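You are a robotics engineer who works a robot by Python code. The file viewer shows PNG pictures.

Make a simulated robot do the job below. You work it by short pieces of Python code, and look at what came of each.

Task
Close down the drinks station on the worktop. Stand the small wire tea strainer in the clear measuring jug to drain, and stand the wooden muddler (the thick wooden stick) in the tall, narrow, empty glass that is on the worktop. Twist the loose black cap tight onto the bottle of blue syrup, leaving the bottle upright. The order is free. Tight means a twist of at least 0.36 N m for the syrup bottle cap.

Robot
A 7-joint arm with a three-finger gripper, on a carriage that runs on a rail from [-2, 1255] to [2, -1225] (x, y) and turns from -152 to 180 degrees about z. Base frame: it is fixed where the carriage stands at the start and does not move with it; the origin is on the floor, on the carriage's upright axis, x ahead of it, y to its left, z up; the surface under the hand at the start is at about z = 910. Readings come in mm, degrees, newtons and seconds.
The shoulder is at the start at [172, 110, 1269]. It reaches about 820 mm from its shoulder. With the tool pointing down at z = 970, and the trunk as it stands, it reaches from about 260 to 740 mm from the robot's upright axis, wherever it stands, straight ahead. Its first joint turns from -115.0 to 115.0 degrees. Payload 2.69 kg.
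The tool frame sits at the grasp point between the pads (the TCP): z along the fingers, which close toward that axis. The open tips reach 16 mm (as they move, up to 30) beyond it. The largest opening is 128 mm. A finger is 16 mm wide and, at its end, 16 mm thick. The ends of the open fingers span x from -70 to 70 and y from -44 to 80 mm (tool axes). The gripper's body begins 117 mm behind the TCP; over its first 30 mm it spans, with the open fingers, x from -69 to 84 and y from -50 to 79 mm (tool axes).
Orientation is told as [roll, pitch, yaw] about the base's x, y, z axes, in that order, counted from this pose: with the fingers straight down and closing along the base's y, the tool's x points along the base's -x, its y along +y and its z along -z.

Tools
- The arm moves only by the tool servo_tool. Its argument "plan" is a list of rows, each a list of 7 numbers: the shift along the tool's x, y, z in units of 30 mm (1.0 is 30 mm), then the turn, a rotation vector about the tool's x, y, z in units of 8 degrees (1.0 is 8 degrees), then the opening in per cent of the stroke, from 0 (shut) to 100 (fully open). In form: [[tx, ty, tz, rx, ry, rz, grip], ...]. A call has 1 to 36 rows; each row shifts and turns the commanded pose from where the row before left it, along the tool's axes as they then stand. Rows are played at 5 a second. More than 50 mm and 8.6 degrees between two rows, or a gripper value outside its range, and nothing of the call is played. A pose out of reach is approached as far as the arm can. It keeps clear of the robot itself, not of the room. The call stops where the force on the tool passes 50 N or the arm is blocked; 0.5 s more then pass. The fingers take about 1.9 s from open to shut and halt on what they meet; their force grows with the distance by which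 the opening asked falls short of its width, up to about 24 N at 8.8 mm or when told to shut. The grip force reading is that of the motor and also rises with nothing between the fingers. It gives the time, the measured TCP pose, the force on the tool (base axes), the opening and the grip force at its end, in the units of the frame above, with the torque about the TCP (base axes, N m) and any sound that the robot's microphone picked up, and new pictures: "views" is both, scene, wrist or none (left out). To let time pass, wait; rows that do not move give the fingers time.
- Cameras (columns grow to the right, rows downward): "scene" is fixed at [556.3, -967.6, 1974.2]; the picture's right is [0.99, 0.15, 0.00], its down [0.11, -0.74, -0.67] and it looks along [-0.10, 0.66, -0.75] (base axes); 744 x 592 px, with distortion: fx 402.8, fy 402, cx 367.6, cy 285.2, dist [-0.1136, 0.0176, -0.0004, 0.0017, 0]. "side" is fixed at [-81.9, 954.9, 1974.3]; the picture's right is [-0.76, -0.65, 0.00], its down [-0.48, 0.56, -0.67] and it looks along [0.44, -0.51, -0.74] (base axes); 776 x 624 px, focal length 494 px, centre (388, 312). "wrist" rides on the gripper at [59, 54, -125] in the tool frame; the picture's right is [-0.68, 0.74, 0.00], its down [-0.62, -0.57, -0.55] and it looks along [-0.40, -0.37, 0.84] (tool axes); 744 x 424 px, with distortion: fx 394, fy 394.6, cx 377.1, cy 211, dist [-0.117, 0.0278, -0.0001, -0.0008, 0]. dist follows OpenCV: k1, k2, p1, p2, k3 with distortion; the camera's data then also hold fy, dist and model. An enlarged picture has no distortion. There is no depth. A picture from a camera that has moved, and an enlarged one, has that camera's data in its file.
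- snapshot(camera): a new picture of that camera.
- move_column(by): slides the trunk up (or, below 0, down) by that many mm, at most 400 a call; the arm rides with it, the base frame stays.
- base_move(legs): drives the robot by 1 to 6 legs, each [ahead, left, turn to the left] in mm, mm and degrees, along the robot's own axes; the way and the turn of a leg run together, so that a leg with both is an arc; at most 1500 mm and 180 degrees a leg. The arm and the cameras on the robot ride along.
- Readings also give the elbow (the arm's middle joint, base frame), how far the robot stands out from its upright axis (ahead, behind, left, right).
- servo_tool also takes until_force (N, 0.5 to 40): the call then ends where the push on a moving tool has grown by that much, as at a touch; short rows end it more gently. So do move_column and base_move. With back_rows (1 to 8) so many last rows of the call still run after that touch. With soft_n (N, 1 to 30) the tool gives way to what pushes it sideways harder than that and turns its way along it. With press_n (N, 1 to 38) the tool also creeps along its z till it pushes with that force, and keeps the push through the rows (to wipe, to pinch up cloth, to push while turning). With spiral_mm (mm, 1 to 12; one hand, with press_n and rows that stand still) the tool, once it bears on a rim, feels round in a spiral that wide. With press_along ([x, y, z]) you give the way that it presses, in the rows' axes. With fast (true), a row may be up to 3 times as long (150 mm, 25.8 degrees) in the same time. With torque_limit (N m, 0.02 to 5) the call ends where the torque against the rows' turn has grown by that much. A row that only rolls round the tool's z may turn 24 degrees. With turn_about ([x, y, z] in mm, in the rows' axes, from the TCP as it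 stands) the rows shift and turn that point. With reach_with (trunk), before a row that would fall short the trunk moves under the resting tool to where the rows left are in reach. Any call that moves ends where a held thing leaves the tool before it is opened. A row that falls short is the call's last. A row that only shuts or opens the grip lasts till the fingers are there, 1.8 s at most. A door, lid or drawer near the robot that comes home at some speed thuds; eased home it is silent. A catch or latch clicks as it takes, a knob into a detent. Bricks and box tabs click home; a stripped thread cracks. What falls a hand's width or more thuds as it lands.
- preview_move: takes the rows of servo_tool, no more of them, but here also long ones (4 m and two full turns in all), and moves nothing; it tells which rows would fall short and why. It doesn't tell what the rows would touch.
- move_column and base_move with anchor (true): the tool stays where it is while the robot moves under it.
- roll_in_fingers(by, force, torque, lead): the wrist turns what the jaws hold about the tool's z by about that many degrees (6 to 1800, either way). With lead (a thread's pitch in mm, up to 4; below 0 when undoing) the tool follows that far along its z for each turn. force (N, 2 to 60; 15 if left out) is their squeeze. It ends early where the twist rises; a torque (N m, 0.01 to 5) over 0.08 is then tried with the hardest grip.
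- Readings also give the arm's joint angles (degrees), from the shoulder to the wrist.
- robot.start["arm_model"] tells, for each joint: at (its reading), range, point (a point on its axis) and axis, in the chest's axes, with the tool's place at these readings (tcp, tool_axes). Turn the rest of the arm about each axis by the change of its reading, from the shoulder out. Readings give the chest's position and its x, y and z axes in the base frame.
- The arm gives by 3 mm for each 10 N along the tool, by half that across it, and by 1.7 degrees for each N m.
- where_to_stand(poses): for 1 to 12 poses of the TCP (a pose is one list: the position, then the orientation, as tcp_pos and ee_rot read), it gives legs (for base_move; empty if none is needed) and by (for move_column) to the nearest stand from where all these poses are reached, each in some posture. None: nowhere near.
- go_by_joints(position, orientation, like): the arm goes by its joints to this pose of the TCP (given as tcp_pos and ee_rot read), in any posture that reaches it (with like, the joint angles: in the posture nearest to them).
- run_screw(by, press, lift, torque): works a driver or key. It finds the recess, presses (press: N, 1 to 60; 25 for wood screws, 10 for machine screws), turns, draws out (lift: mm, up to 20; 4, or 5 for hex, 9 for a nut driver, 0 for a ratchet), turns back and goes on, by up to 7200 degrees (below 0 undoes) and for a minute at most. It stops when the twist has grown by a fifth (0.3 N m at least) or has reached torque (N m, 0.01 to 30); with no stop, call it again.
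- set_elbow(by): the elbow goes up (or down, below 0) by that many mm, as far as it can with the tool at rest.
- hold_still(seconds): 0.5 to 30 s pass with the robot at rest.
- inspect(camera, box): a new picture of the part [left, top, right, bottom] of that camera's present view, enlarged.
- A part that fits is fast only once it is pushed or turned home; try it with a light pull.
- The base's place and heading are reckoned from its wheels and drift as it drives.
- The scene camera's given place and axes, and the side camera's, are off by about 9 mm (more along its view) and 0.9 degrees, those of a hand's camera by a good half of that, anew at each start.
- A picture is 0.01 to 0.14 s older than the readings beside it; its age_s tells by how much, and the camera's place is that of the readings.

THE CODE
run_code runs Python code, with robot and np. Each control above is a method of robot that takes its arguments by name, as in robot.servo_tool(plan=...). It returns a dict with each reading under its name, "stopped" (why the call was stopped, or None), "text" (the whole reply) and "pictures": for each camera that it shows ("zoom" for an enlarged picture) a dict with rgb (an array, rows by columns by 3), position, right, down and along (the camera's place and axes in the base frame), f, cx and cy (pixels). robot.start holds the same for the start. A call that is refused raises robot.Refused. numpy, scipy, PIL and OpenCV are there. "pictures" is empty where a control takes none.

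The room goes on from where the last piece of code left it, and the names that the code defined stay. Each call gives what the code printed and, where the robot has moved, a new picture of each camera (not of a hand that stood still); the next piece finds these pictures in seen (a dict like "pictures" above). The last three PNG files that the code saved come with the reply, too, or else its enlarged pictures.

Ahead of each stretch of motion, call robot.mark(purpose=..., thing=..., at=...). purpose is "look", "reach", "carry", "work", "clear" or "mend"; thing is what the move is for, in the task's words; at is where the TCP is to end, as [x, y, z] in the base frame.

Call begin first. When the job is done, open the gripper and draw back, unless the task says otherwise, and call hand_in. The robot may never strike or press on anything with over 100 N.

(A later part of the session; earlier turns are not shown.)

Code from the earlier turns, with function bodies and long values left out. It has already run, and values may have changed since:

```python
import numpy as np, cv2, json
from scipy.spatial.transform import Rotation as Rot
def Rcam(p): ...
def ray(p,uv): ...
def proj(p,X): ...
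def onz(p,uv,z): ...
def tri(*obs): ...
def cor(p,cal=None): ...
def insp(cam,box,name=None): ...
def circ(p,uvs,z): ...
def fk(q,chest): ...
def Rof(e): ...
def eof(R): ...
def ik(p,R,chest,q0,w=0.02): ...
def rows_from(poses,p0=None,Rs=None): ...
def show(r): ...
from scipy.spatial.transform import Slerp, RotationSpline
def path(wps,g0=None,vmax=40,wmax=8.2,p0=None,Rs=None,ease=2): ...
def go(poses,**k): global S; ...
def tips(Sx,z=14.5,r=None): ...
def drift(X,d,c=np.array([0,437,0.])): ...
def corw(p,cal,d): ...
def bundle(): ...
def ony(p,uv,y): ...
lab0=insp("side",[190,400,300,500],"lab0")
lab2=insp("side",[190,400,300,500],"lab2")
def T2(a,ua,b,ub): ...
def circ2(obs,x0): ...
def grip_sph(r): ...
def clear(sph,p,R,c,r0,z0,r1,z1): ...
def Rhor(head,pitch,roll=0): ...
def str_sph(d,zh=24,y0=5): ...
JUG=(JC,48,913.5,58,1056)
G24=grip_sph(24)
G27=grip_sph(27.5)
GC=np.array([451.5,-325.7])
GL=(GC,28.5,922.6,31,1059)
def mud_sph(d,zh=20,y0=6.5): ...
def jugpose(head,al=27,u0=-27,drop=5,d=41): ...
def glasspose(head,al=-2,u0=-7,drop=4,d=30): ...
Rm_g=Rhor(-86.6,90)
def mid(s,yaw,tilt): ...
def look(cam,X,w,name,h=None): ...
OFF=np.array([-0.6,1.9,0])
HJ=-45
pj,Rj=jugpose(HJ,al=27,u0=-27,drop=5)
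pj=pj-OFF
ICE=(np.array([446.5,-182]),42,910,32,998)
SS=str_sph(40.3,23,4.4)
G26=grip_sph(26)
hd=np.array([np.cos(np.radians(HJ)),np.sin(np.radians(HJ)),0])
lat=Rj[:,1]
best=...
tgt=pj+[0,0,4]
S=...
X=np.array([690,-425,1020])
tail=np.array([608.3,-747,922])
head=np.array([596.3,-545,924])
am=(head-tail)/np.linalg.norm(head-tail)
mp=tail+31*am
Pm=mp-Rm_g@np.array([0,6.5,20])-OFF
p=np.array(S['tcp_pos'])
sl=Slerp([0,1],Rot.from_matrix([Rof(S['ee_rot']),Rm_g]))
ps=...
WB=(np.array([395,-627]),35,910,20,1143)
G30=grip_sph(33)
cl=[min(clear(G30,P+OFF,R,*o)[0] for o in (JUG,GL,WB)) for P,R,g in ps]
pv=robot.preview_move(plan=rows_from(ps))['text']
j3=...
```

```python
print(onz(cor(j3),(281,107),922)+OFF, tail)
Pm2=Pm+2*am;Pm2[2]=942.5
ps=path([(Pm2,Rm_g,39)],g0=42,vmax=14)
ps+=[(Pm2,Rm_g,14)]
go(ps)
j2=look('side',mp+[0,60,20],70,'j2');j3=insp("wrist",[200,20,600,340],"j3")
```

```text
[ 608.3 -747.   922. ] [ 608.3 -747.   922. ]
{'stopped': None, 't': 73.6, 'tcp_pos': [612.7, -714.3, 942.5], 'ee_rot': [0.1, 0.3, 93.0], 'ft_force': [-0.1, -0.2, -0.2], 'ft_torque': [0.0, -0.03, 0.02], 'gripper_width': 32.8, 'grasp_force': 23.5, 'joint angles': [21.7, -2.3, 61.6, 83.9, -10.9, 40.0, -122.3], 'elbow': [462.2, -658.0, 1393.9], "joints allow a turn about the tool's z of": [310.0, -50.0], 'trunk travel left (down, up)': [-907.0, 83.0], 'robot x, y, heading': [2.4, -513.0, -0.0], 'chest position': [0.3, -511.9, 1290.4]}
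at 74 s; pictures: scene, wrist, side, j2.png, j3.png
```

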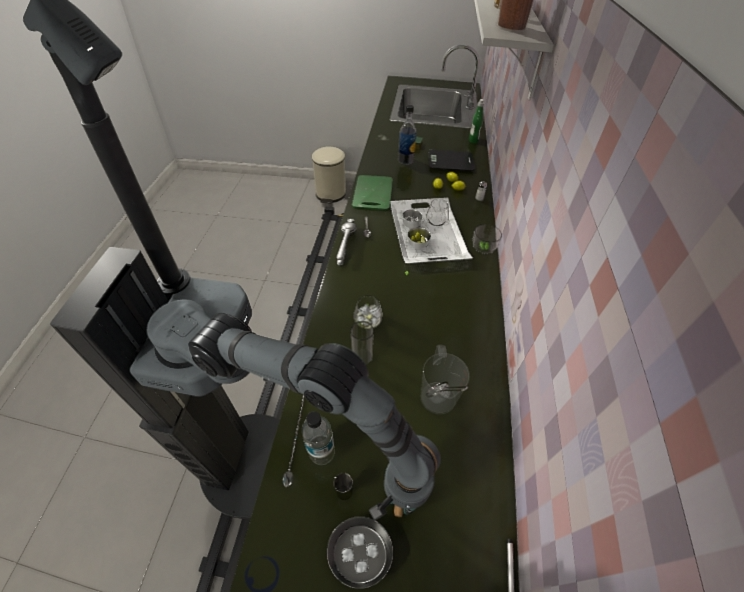

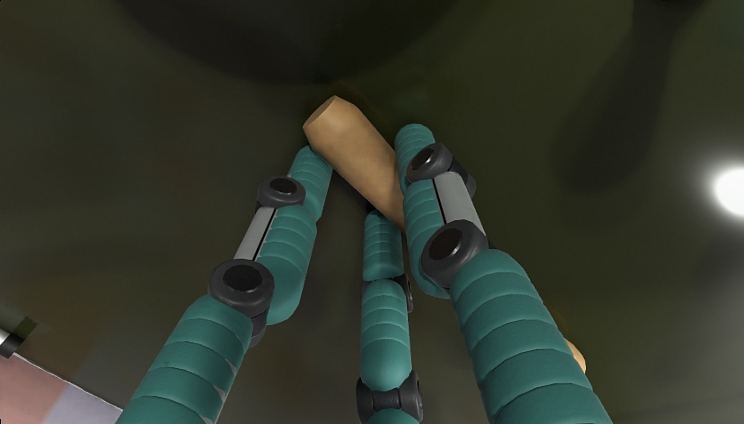

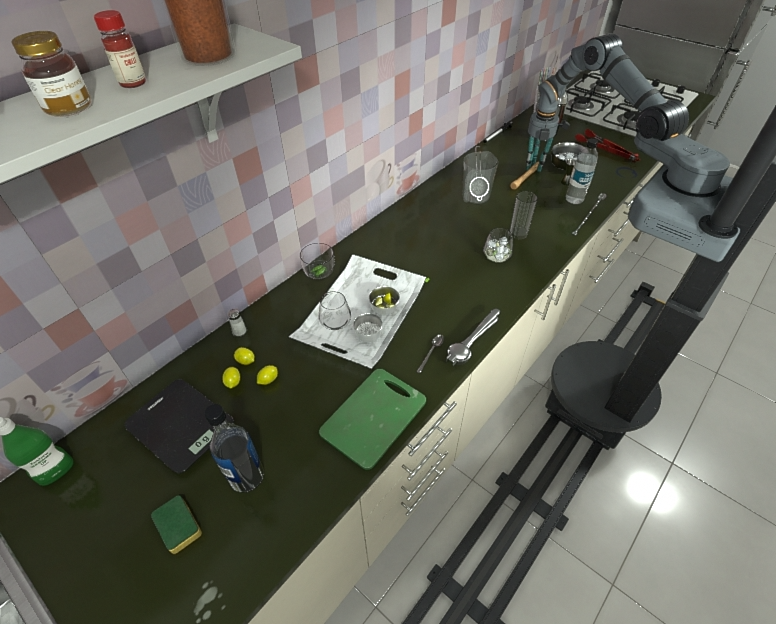

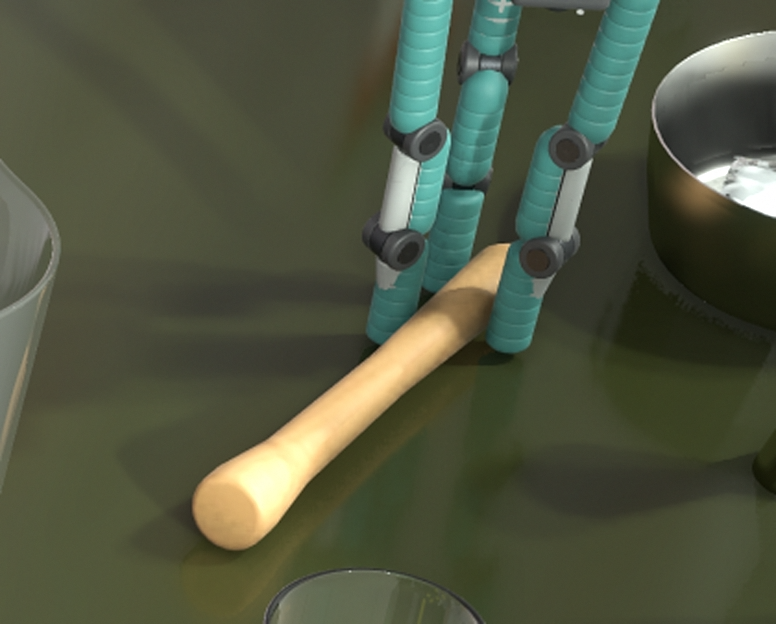

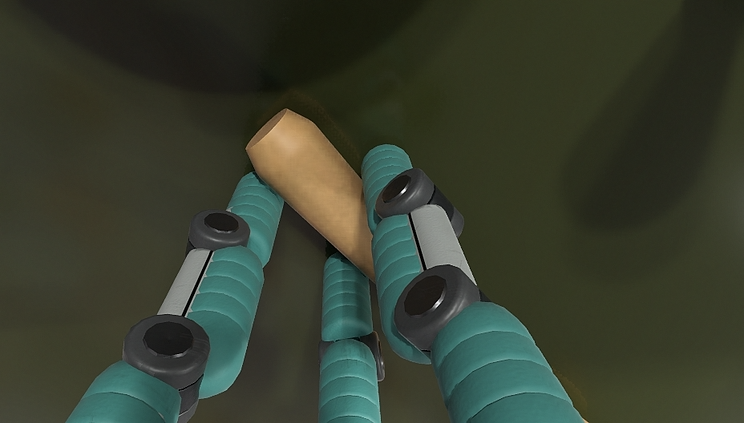

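```python
pw=np.array(S['tcp_pos'])+OFF;Rw=Rof(S['ee_rot'])
tl=Rw.T@(onz(cor(j3),(266,129),922)+OFF-pw);hl=Rw.T@(onz(cor(j2),(226,517),924.5)-pw);print(tl,hl,np.linalg.norm(tl-hl))
def mud_local(tl,hl):
    L=np.linalg.norm(hl-tl);s=np.arange(6,L-8,4)
    return np.c_[tl+np.outer(s/L,hl-tl),np.interp(s,[0,10,48,100,166,190,202],[8.5,11.5,10.3,8.8,10.6,14,14])]
def gpose(tl,hl,head,al,u0,drop,v0=0):
    a=(tl-hl)/np.linalg.norm(tl-hl)
    Rc=Rot.align_vectors([[1,0,0]],[a])[0].as_matrix()
    R=Rhor(head,al)@Rc;h=np.radians(head)
    return np.array([GC[0]+u0*np.cos(h),GC[1]+u0*np.sin(h),923+drop])+v0*Rhor(head,0)[:,1]-R@hl-OFF,R
MS=mud_local(tl,hl);HG=-47
pg,Rg=gpose(tl,hl,HG,-1,-4,6);print(pg,eof(Rg))
p=np.array(S['tcp_pos']);sl=Slerp([0,1],Rot.from_matrix([Rw,Rg]));hov=pg+[0,0,150]
wps=[(p+[0,0,55],sl(0.04).as_matrix(),14),(p+[-45,115,235],sl(0.45).as_matrix(),14),(hov+[25,-55,12],sl(0.9).as_matrix(),14),(hov,Rg,14)]
ps=path(wps,g0=14,vmax=32,wmax=6.5)
q=np.array(S['joint angles']);ch=np.array(S['chest position'])
for P,R,g in ps:
    W=MS[:,:3]@R.T+P+OFF;q,er=ik(P,R,ch,q)
    print(P,'low',(W[:,2]-MS[:,3]).min().round(),[round(min(clear(MS,P+OFF,R,*o)[0],clear(G24,P+OFF,R,*o)[0])) for o in (JUG,GL,ICE,WB)],q)
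print(len(ps),robot.preview_move(plan=rows_from(ps+[(pg,Rg,14)]))['text'])
```

```text
[34.2  6.2 20.7] [-171.1    1.1   17.1] 205.3944452757646
[ 437.5 -304.2 1099.3] [144.6  87.5 -82.4]
[ 612.7 -714.3  952.9] low 919.0 [92, 229, 346, 147] [  21.4   -2.3   60.    84.9  -11.8   40.1 -121.5]
[ 612.7 -714.3  973.6] low 936.0 [92, 229, 348, 146] [  21.    -2.4   56.3   87.5  -13.7   40.5 -120.1]
[ 612.6 -714.1 1004.6] low 959.0 [93, 228, 351, 143] [  19.8   -2.3   50.4   91.8  -17.7   40.2 -116.7]
[ 610.3 -708.1 1034.9] low 975.0 [94, 223, 349, 134] [  16.8   -1.7   43.6   99.3  -26.    36.5 -107.4]
[ 605.9 -696.6 1063.4] low 990.0 [92, 213, 342, 128] [ 13.2  -0.9  37.1 106.2 -35.6  34.3 -96.9]
[ 600.1 -681.5 1089.9] low 1004.0 [89, 201, 332, 125] [  9.3  -0.4  31.2 112.3 -46.   34.1 -86.1]
[ 593.3 -663.9 1114.6] low 1017.0 [86, 187, 320, 126] [  5.5  -0.6  25.9 117.8 -56.2  35.7 -76. ]
[ 585.7 -644.4 1137.5] low 1029.0 [85, 173, 308, 123] [  1.8  -1.8  21.2 122.7 -65.5  39.  -67.1]
[ 577.3 -623.1 1158.4] low 1038.0 [84, 158, 296, 122] [ -2.   -3.7  17.3 127.2 -73.9  44.  -59.5]
[ 568.1 -600.4 1176.8] low 1045.0 [86, 143, 284, 119] [ -6.1  -6.4  14.7 131.5 -81.8  50.4 -52.5]
[ 558.  -575.8 1192.6] low 1051.0 [90, 128, 270, 120] [-10.5  -8.9  13.2 134.9 -87.1  57.6 -47.9]
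[ 547.2 -550.4 1206.9] low 1058.0 [95, 111, 256, 127] [-15.1 -11.2  12.6 137.3 -90.4  64.8 -45.4]
[ 535.9 -524.4 1219.6] low 1064.0 [101, 95, 242, 135] [-19.9 -13.2  13.  138.8 -92.6  72.  -43.9]
[ 524.3 -497.9 1230.9] low 1070.0 [109, 79, 228, 146] [-24.6 -14.9  14.4 139.5 -93.9  78.8 -43.2]
[ 512.4 -471.  1240.8] low 1075.0 [119, 63, 214, 161] [-29.2 -16.5  16.5 139.5 -94.9  85.4 -43. ]
[ 500.3 -443.6 1249. ] low 1080.0 [129, 49, 200, 179] [-33.6 -17.9  19.5 138.7 -95.6  91.7 -43.3]
[ 487.9 -415.8 1255.4] low 1083.0 [141, 37, 186, 199] [-37.7 -19.1  23.3 137.3 -96.2  97.6 -43.9]
[ 475.3 -387.8 1259.7] low 1086.0 [152, 29, 173, 220] [-41.6 -20.   27.8 135.2 -97.  103.3 -44.9]
[ 462.7 -359.5 1261.3] low 1087.0 [164, 27, 159, 242] [-45.2 -20.7  33.1 132.5 -98.1 108.9 -46.3]
[ 450.  -331.4 1257.5] low 1083.0 [175, 27, 144, 257] [-48.6 -21.2  39.4 129.1 -99.4 114.  -47.7]
[ 441.7 -313.2 1252.2] low 1079.0 [182, 29, 133, 266] [ -50.6  -21.3   43.8  126.3 -100.4  117.3  -48.8]
[ 437.5 -304.2 1249.3] low 1076.0 [185, 26, 128, 270] [ -51.6  -21.3   46.1  124.9 -101.   118.9  -49.6]
22 every row is in reach
at 74 s; pictures: scene, wrist, side
```

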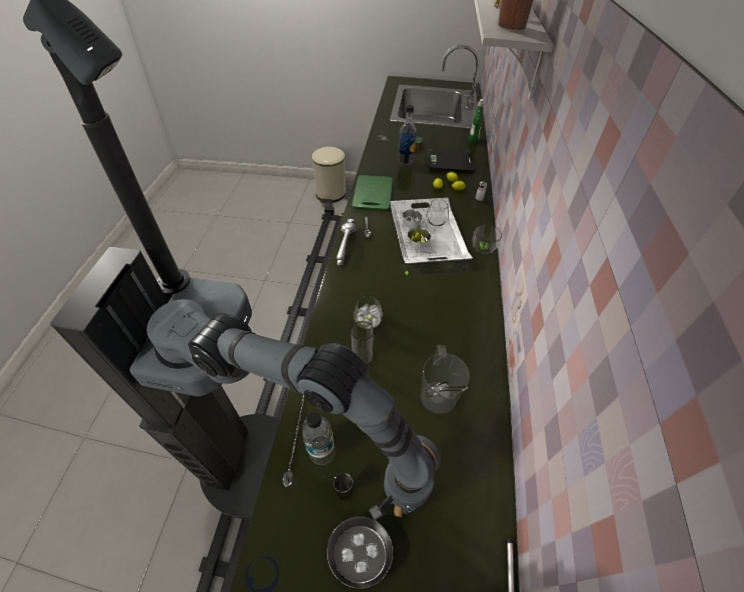

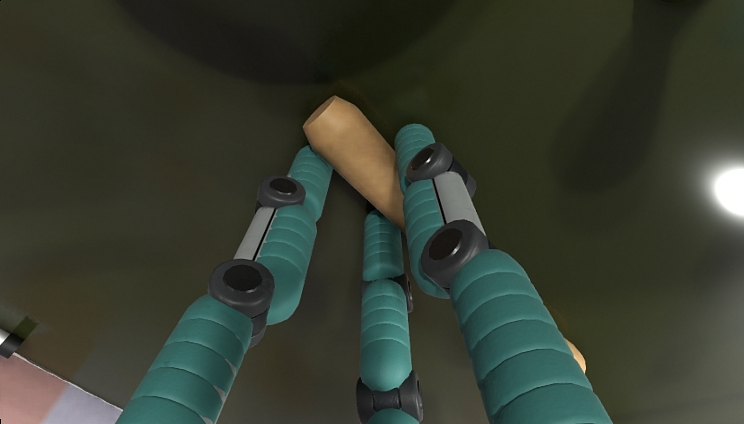

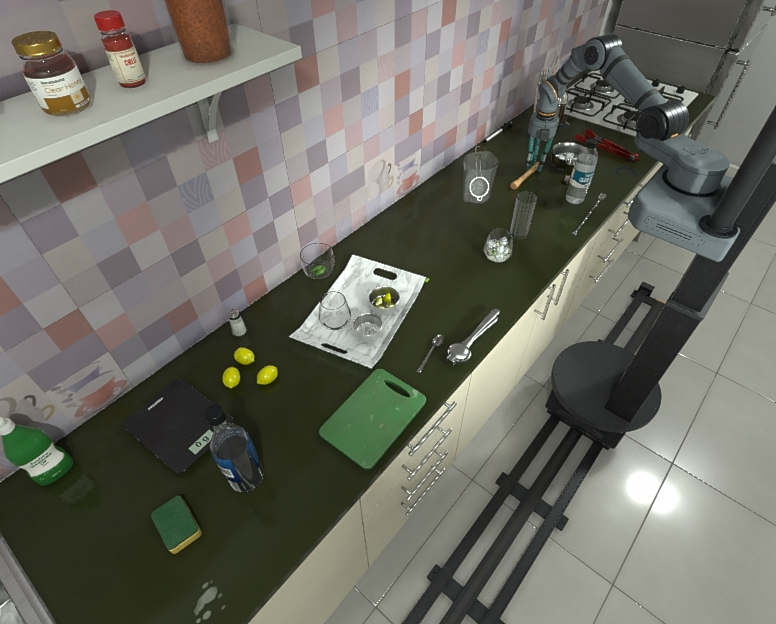

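```python
robot.mark(purpose="carry",thing="wooden muddler",at=[float(v) for v in pg])
go(ps)
X=np.array([451,-325,1130])
k1=look('scene',X,110,'k1');k2=look('side',X,130,'k2')
pw=np.array(S['tcp_pos'])+OFF;Rw=Rof(S['ee_rot']);LS=np.array([tl,hl])
print(LS@Rw.T+pw,proj(cor(k1),LS@Rw.T+pw),proj(cor(k2),LS@Rw.T+pw))
```

```text
{'stopped': None, 't': 78.4, 'tcp_pos': [434.0, -307.0, 1248.3], 'ee_rot': [151.3, 87.6, -75.4], 'ft_force': [0.5, -1.0, -0.7], 'ft_torque': [0.01, 0.02, -0.03], 'gripper_width': 32.1, 'grasp_force': 24.0, 'joint angles': [-55.3, -16.4, 45.6, 126.7, -101.6, 117.8, -47.6], 'elbow': [224.2, -162.8, 1466.3], "joints allow a turn about the tool's z of": [280.0, -120.0], 'trunk travel left (down, up)': [-907.0, 83.0], 'robot x, y, heading': [2.4, -513.0, -0.0], 'chest position': [0.3, -511.8, 1290.8]}
[[ 442.7 -323.  1283.3]
 [ 446.2 -325.2 1078. ]] [[351.7  23.6]
 [361.9 374.8]] [[470.7  39.8]
 [379.5 404.2]]
at 78 s; pictures: scene, wrist, side, k1.png, k2.png
```

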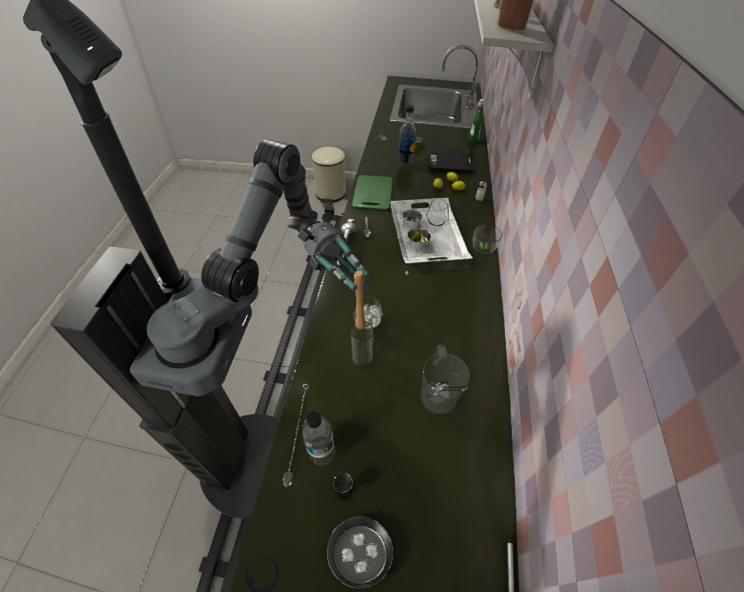

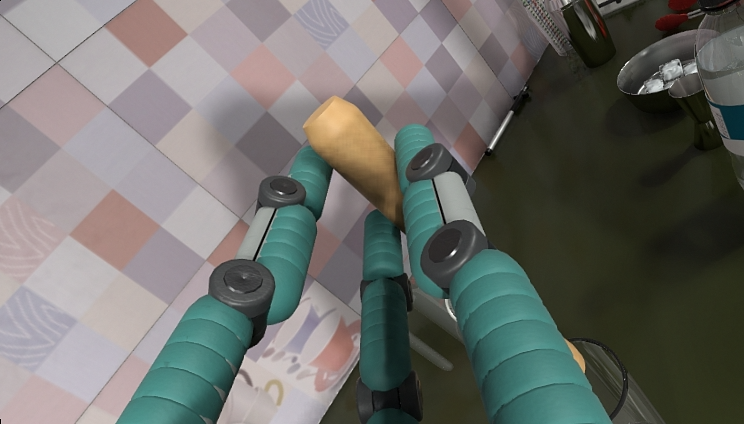

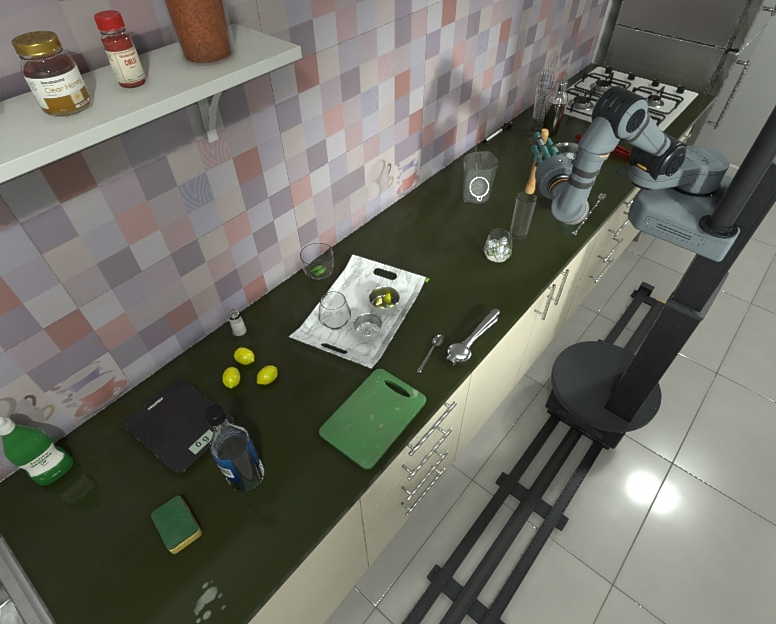

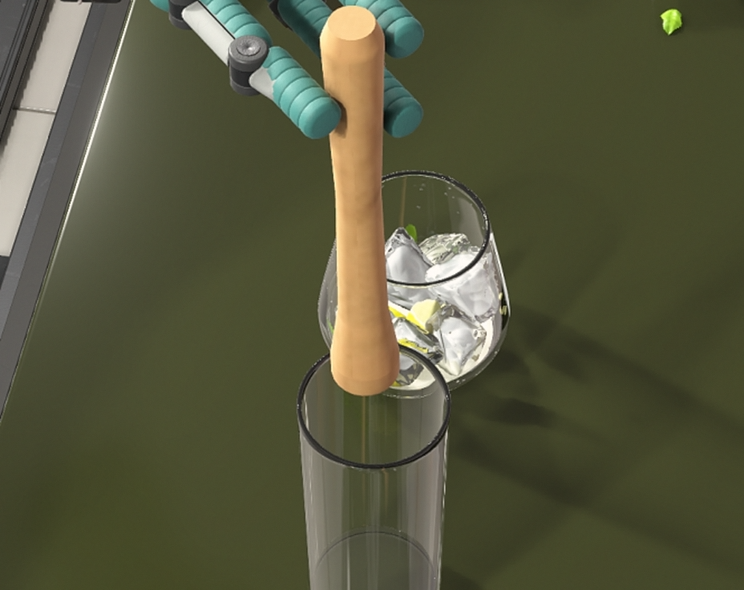

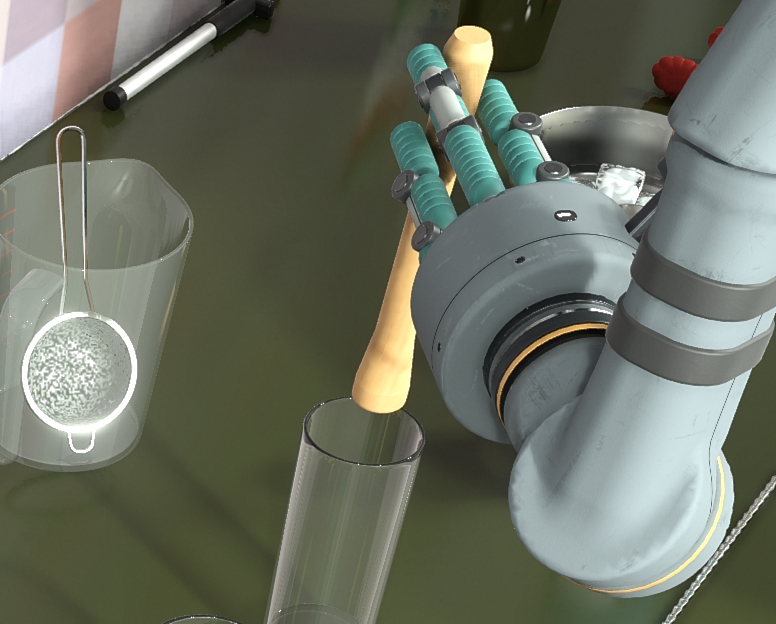

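```python
H,e=T2(k1,(365,370),k2,(379,398));Tl,e2_=T2(k1,(351,23),k2,(472,35));print(H,e,Tl,e2_)
hl=Rw.T@(H-pw);tl=Rw.T@(Tl-pw);MS=mud_local(tl,hl);print(tl,hl)
res=[]
for drop in (0,2,4,6):
    best=None
    for al in (-3,-2,-1,0,1):
        for u0 in range(-12,3,1):
            for v0 in range(-8,7,2):
                P,R=gpose(tl,hl,HG,al,u0,drop,v0)
                a=clear(G27,P+OFF,R,*GL)[0];b=clear(MS,P+OFF,R,*GL)[0];m=min(a,b-4)
                if best is None or m>best[0]:best=(m,a,b,al,u0,v0)
    print(drop,np.array(best));res.append(best)
_,_,_,al,u0,v0=res[2]
pg,Rg=gpose(tl,hl,HG,al,u0,4,v0);print(pg)
ps=path([(pg+[0,0,25],Rg,14)],g0=14,vmax=24)
cl=np.array([clear(MS,P+OFF,R,*GL)[0] for P,R,g in ps]);print(cl)
if cl.min()>5:
    go(ps)
    X=np.array([451,-325,1030])
    k1=look('scene',X,100,'k1');k2=look('side',X,110,'k2')
```

```text
[ 447.4 -325.2 1081.4] [0.1 0.1] [ 443.  -324.4 1285.1] [0.2 0.2]
[35.9  6.9 22. ] [-167.7    0.3   18.1]
0 [-1.6 -1.6  4.9  1.  -9.   0. ]
2 [ 0.3  0.3  4.9  1.  -8.  -4. ]
4 [ 1.9  1.9  6.4 -1.  -4.  -6. ]
6 [ 3.6  3.6  7.9 -2.  -4.  -4. ]
[ 441.5 -298.9 1093.8]
[21.7 14.3 12.2 11.3 10.1  8.5  7.5  6.9]
{'stopped': None, 't': 80.5, 'tcp_pos': [442.5, -299.8, 1119.3], 'ee_rot': [140.0, 87.5, -86.9], 'ft_force': [-0.4, 1.4, -0.5], 'ft_torque': [0.01, 0.01, 0.0], 'gripper_width': 32.1, 'grasp_force': 24.5, 'joint angles': [-54.5, -16.5, 71.9, 111.1, -97.6, 110.2, -34.6], 'elbow': [243.9, -115.2, 1346.4], "joints allow a turn about the tool's z of": [280.0, -130.0], 'trunk travel left (down, up)': [-907.0, 83.0], 'robot x, y, heading': [2.4, -513.0, -0.0], 'chest position': [0.4, -512.0, 1290.8]}
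at 80 s; pictures: scene, wrist, side, k1.png, k2.png
```

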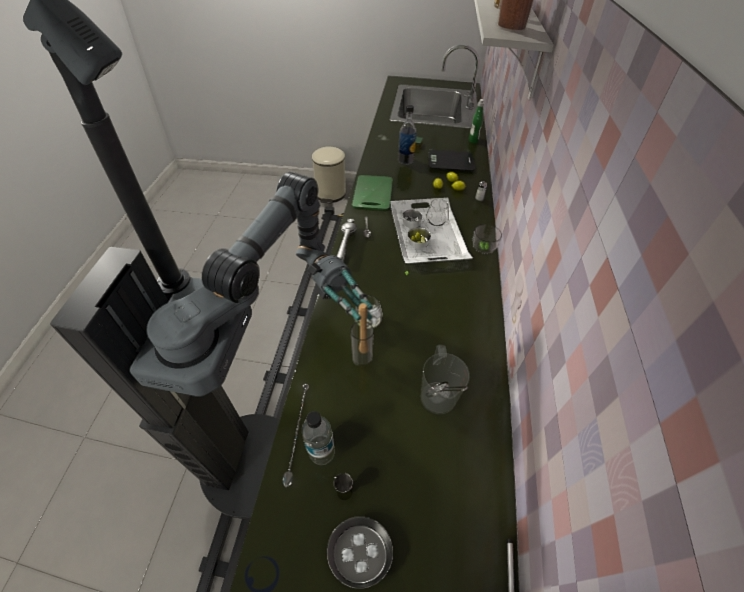

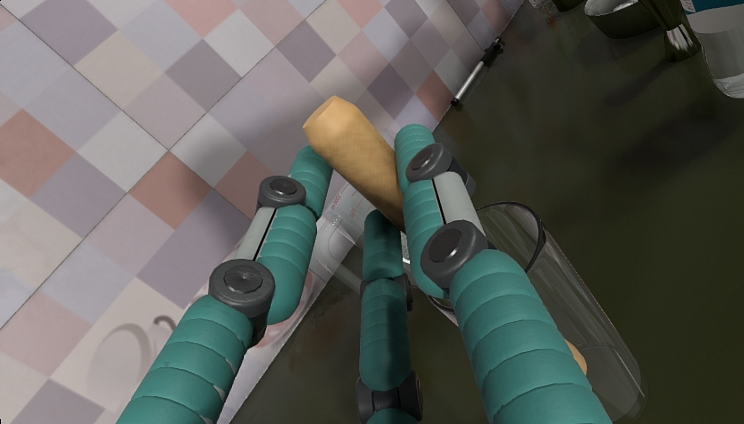

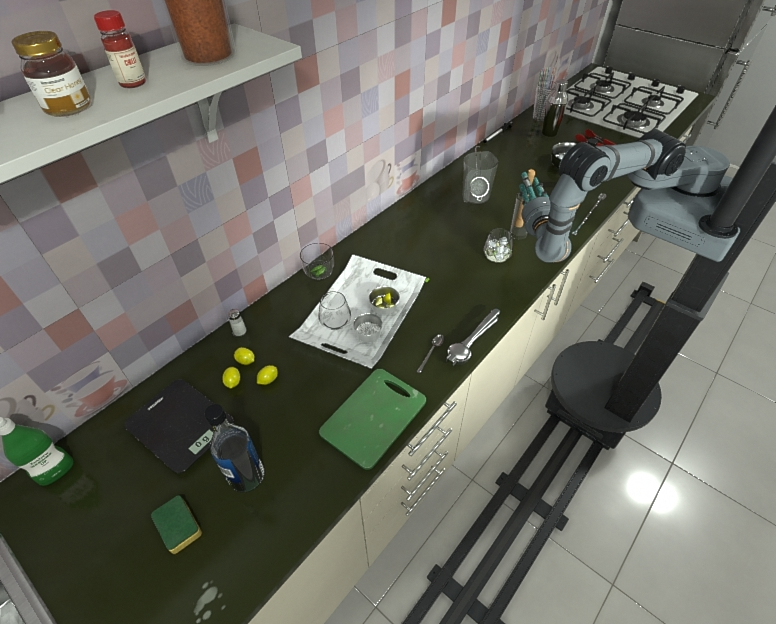

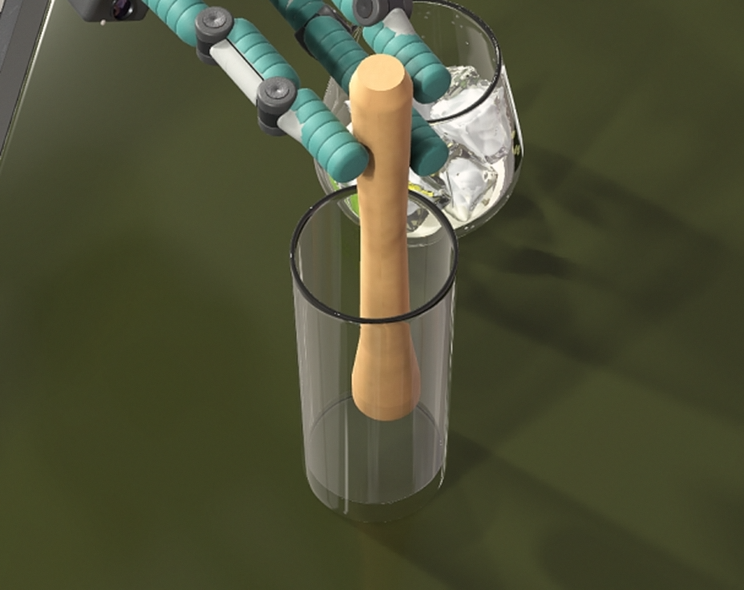

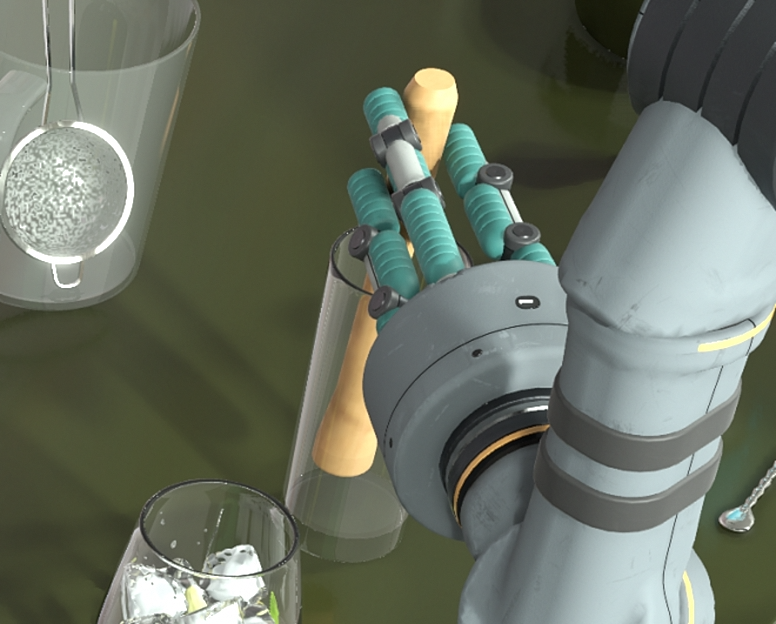

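```python
p=np.array(S['tcp_pos']);tgt=pg+[-1,0,1]
go([(p+(tgt-p)*s,Rg,14) for s in (0.2,0.4,0.6,0.78,0.92,1)],until_force=3)
pw=np.array(S['tcp_pos'])+OFF;Rw=Rof(S['ee_rot'])
print(clear(G27,pw,Rw,*GL),clear(MS,pw,Rw,*GL),Rw@hl+pw)
X=np.array([451,-325,1030])
k1=look('scene',X,100,'k1')
```

```text
{'stopped': None, 't': 82.2, 'tcp_pos': [438.9, -297.2, 1097.0], 'ee_rot': [140.9, 87.0, -85.9], 'ft_force': [-0.1, -0.1, -0.4], 'ft_torque': [0.02, 0.0, -0.02], 'gripper_width': 32.1, 'grasp_force': 24.5, 'joint angles': [-55.0, -16.5, 76.9, 107.3, -97.0, 109.9, -33.7], 'elbow': [243.3, -107.7, 1323.9], "joints allow a turn about the tool's z of": [280.0, -130.0], 'trunk travel left (down, up)': [-907.0, 83.0], 'robot x, y, heading': [2.4, -513.0, -0.0], 'chest position': [0.3, -512.0, 1290.8]}
(np.float64(5.178181032984929), array([-23.8, -13.8,  10. ,   8. ])) (np.float64(5.361186457475046), array([-157.9,    0.6,   18.3,   14. ])) [ 451.1 -317.4  930.3]
at 82 s; pictures: scene, wrist, side, k1.png
```

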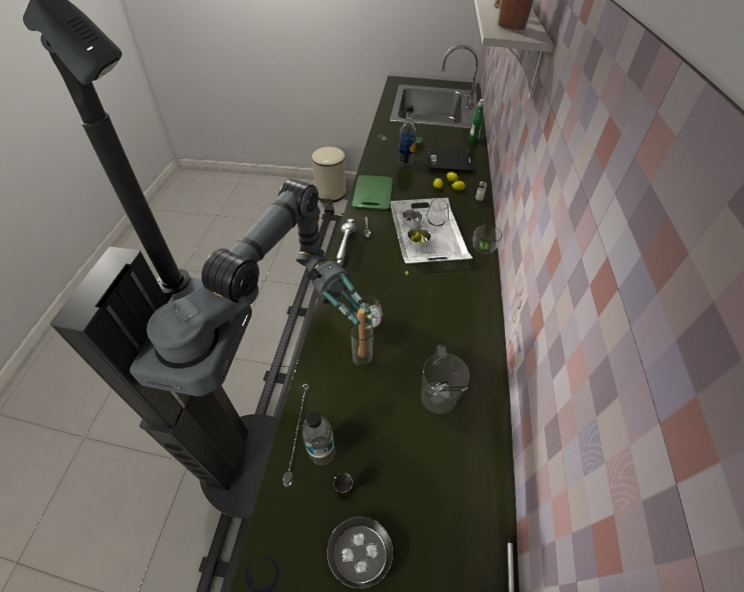

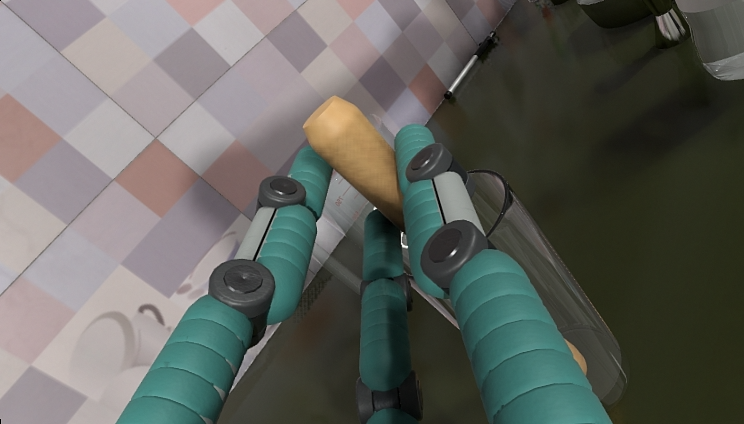

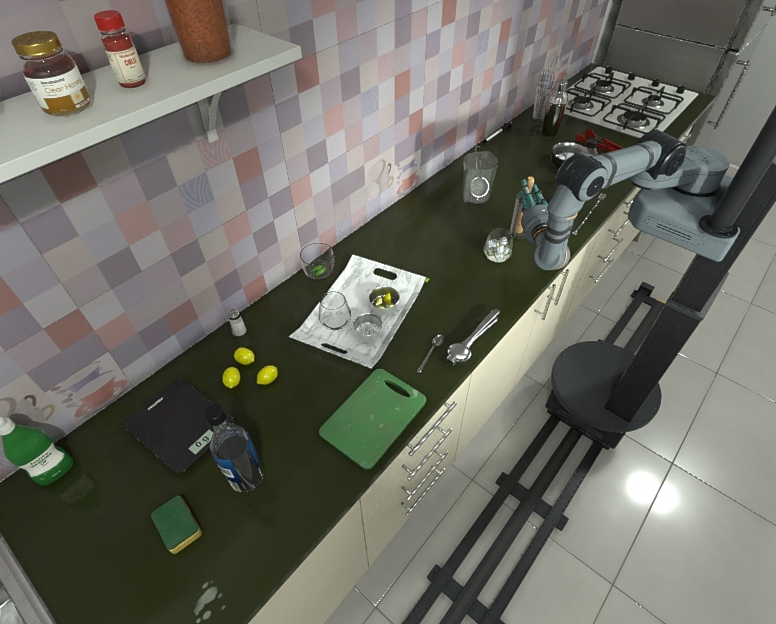

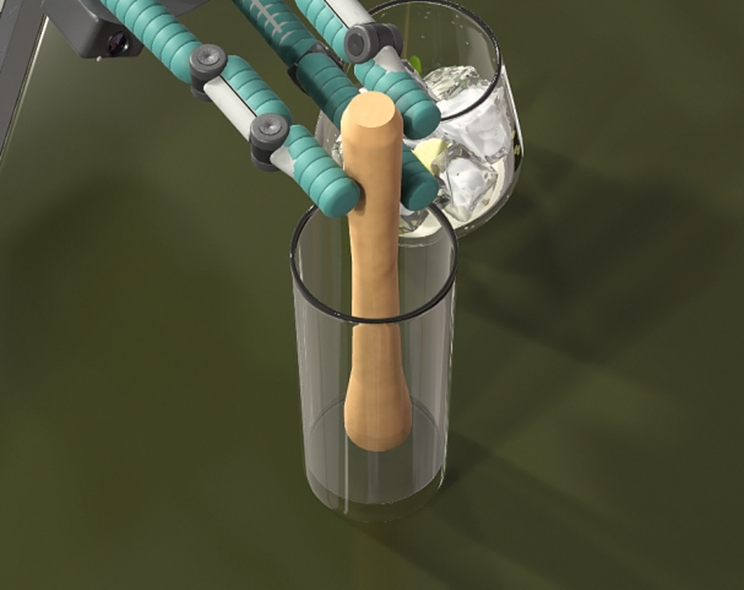

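```python
p=np.array(S['tcp_pos']);R=Rof(S['ee_rot']);zb=-R[:,2];up=np.array([0,0,1.])
ps=[(p-2.5*up,R,20),(p-2.5*up,R,31),(p-2.5*up,R,31),(p+2*up+1*zb,R,35),(p+8*up+6*zb,R,40),(p+16*up+18*zb,R,45),(p+28*up+34*zb,R,52),(p+48*up+50*zb,R,62),(p+74*up+62*zb,R,72),(p+100*up+70*zb,R,82),(p+120*up+74*zb,R,92),(p+130*up+75*zb,R,100)]
cl=np.array([min(clear(grip_sph(max(24,g*0.64+8)),P+OFF,R,*o)[0] for o in (GL,ICE)) for P,R,g in ps]);print(cl)
pv=robot.preview_move(plan=rows_from(ps))['text'];print(pv)
if cl.min()>1.5 and pv.startswith('every'):
    robot.mark(purpose="clear",thing="wooden muddler",at=[float(v) for v in ps[-1][0]])
    go(ps)
    k1=insp("scene",[325,285,485,420],"k1");k2=insp("side",[440,140,570,270],"k2");k3=insp("side",[190,395,300,495],"k3")
```

```text
[  5.3   2.4   2.4   4.7   7.9  13.4  25.2  44.9  67.8  89.  103.6 109.2]
every row is in reach
{'stopped': None, 't': 85.3, 'tcp_pos': [390.0, -241.5, 1224.2], 'ee_rot': [135.7, 87.0, -91.4], 'ft_force': [-0.3, 0.2, -0.7], 'ft_torque': [-0.02, -0.02, 0.02], 'gripper_width': 127.5, 'grasp_force': 0.0, 'joint angles': [-61.6, -17.6, 53.8, 112.0, -98.8, 125.2, -57.7], 'elbow': [182.9, -123.3, 1429.6], "joints allow a turn about the tool's z of": [270.0, -110.0], 'trunk travel left (down, up)': [-907.0, 83.0], 'robot x, y, heading': [2.4, -513.0, -0.0], 'chest position': [0.2, -512.0, 1290.8]}
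at 85 s; pictures: scene, wrist, side, k1.png, k2.png, k3.png
```

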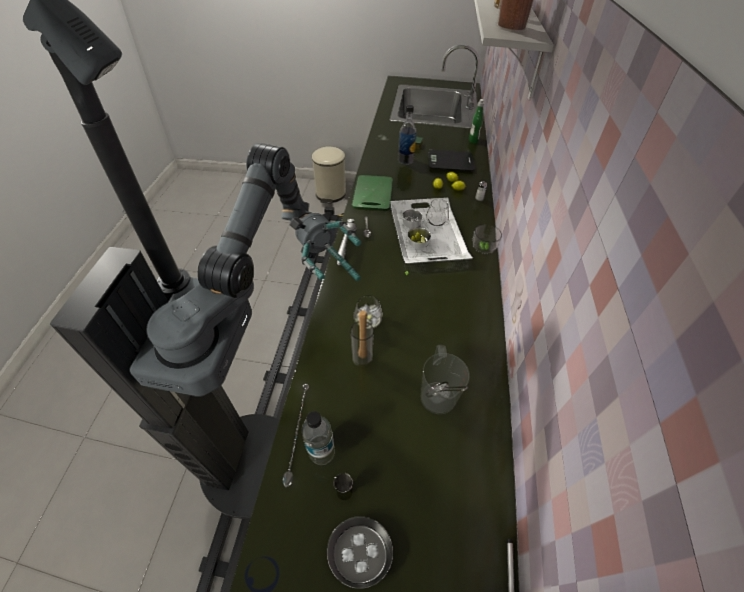

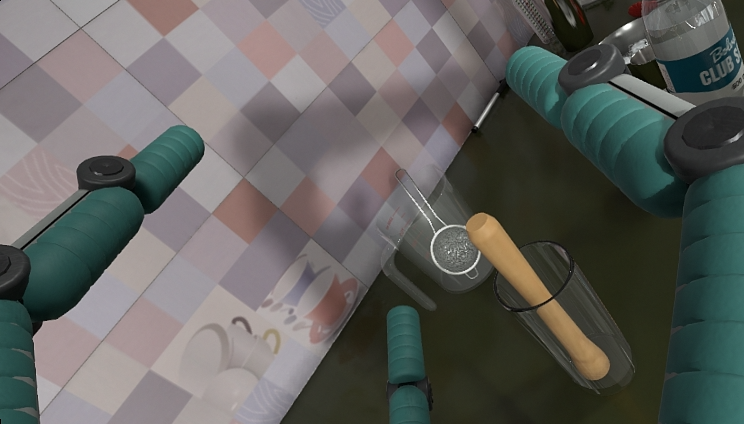

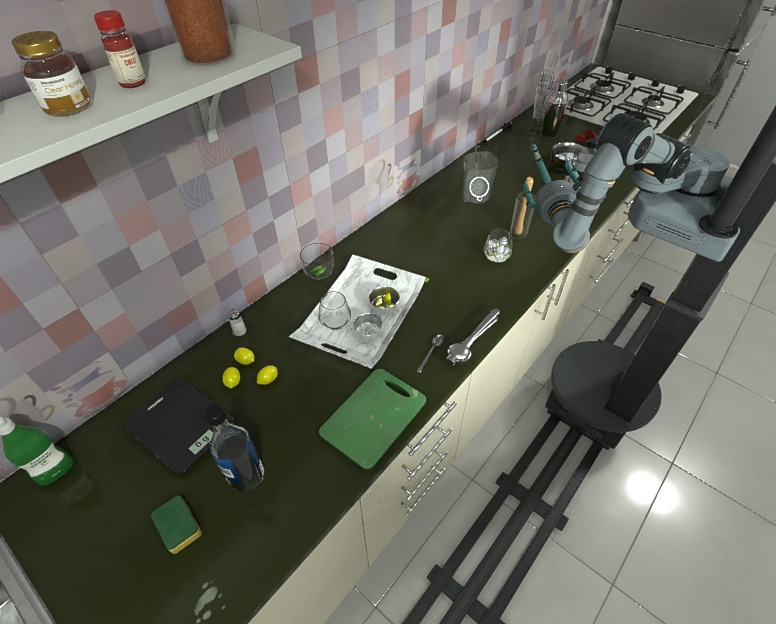

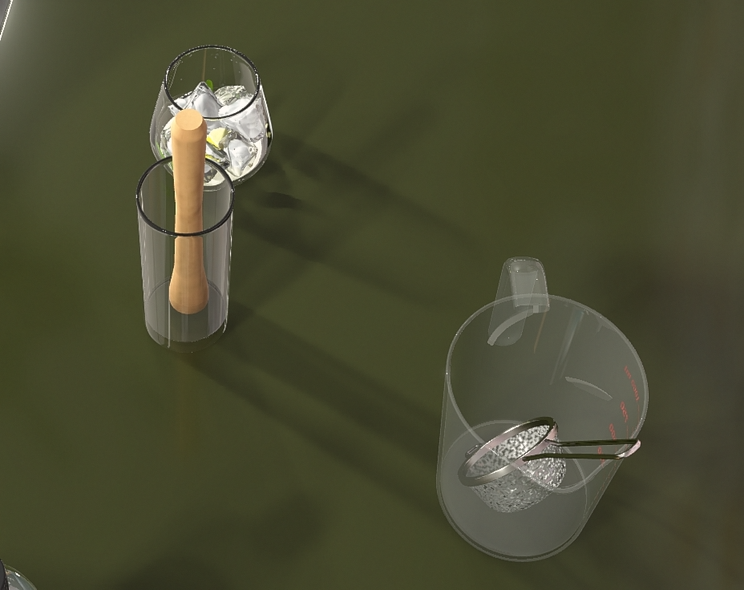

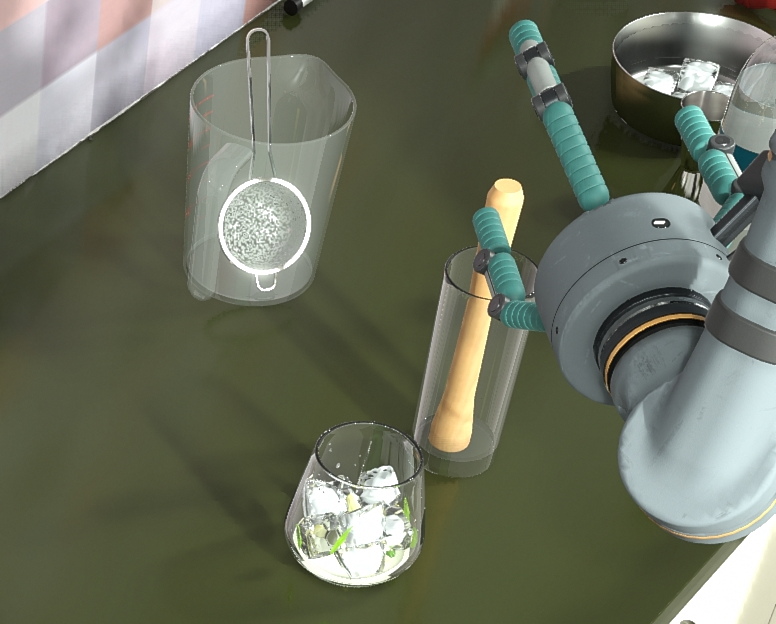

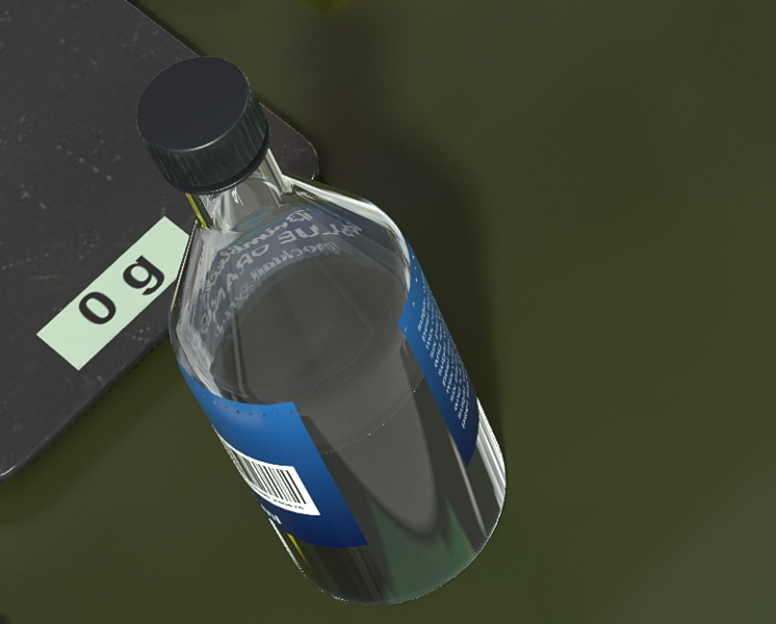

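```python
print('muddler top',T2(k1,(189,120),k2,(507,187)))
E,_=T2(k1,(633,449),k2,(259,29));C,_=T2(k1,(508,452),k2,(265,226));print('strainer',E,C,np.degrees(np.arccos((E-C)[2]/np.linalg.norm(E-C))))
print('cap top',circ(k3,[(136,118),(205,56),(251,92),(182,152)],1186))
c0=circ(lab0,[(501,450),(385,571),(470,530),(325,555)],912)[0];c1_=circ(k3,[(506,480),(385,603),(475,562),(325,585)],912)[0];print(c0,c1_)
def az(p,uv,c):
    o,d=ray(cor(p),uv);a=d[:2]@d[:2];b=2*d[:2]@(o[:2]-c);cc=(o[:2]-c)@(o[:2]-c)-39.3**2
    t=(-b-np.sqrt(b*b-4*a*cc))/(2*a);X=o+t*d;return np.degrees(np.arctan2(*(X[:2]-c)[::-1])),X[2]
print(az(lab0,(403,272),c0),az(lab2,(307,367),c1_),az(k3,(293,403),c1_))
```

```text
muddler top (array([ 452.3, -317.7, 1127.9]), array([0.1, 0.1]))
strainer [ 731.4 -467.4 1074.6] [ 675.4 -416.9  954.8] 32.1865512106968
cap top (array([477.9, 815.6]), np.float64(16.35), array([ 0.2, -0.2,  0.2, -0.2]))
[478.1 815.9] [477.1 814.9]
(np.float64(-148.98704374678138), np.float64(1074.8926211207868)) (np.float64(148.90098301891334), np.float64(1071.86227598539)) (np.float64(142.32280909930154), np.float64(1071.03355848511))
at 85 s; pictures: none, as the robot has not moved
```

Request:
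hand_in()

```text
Handed in.
```

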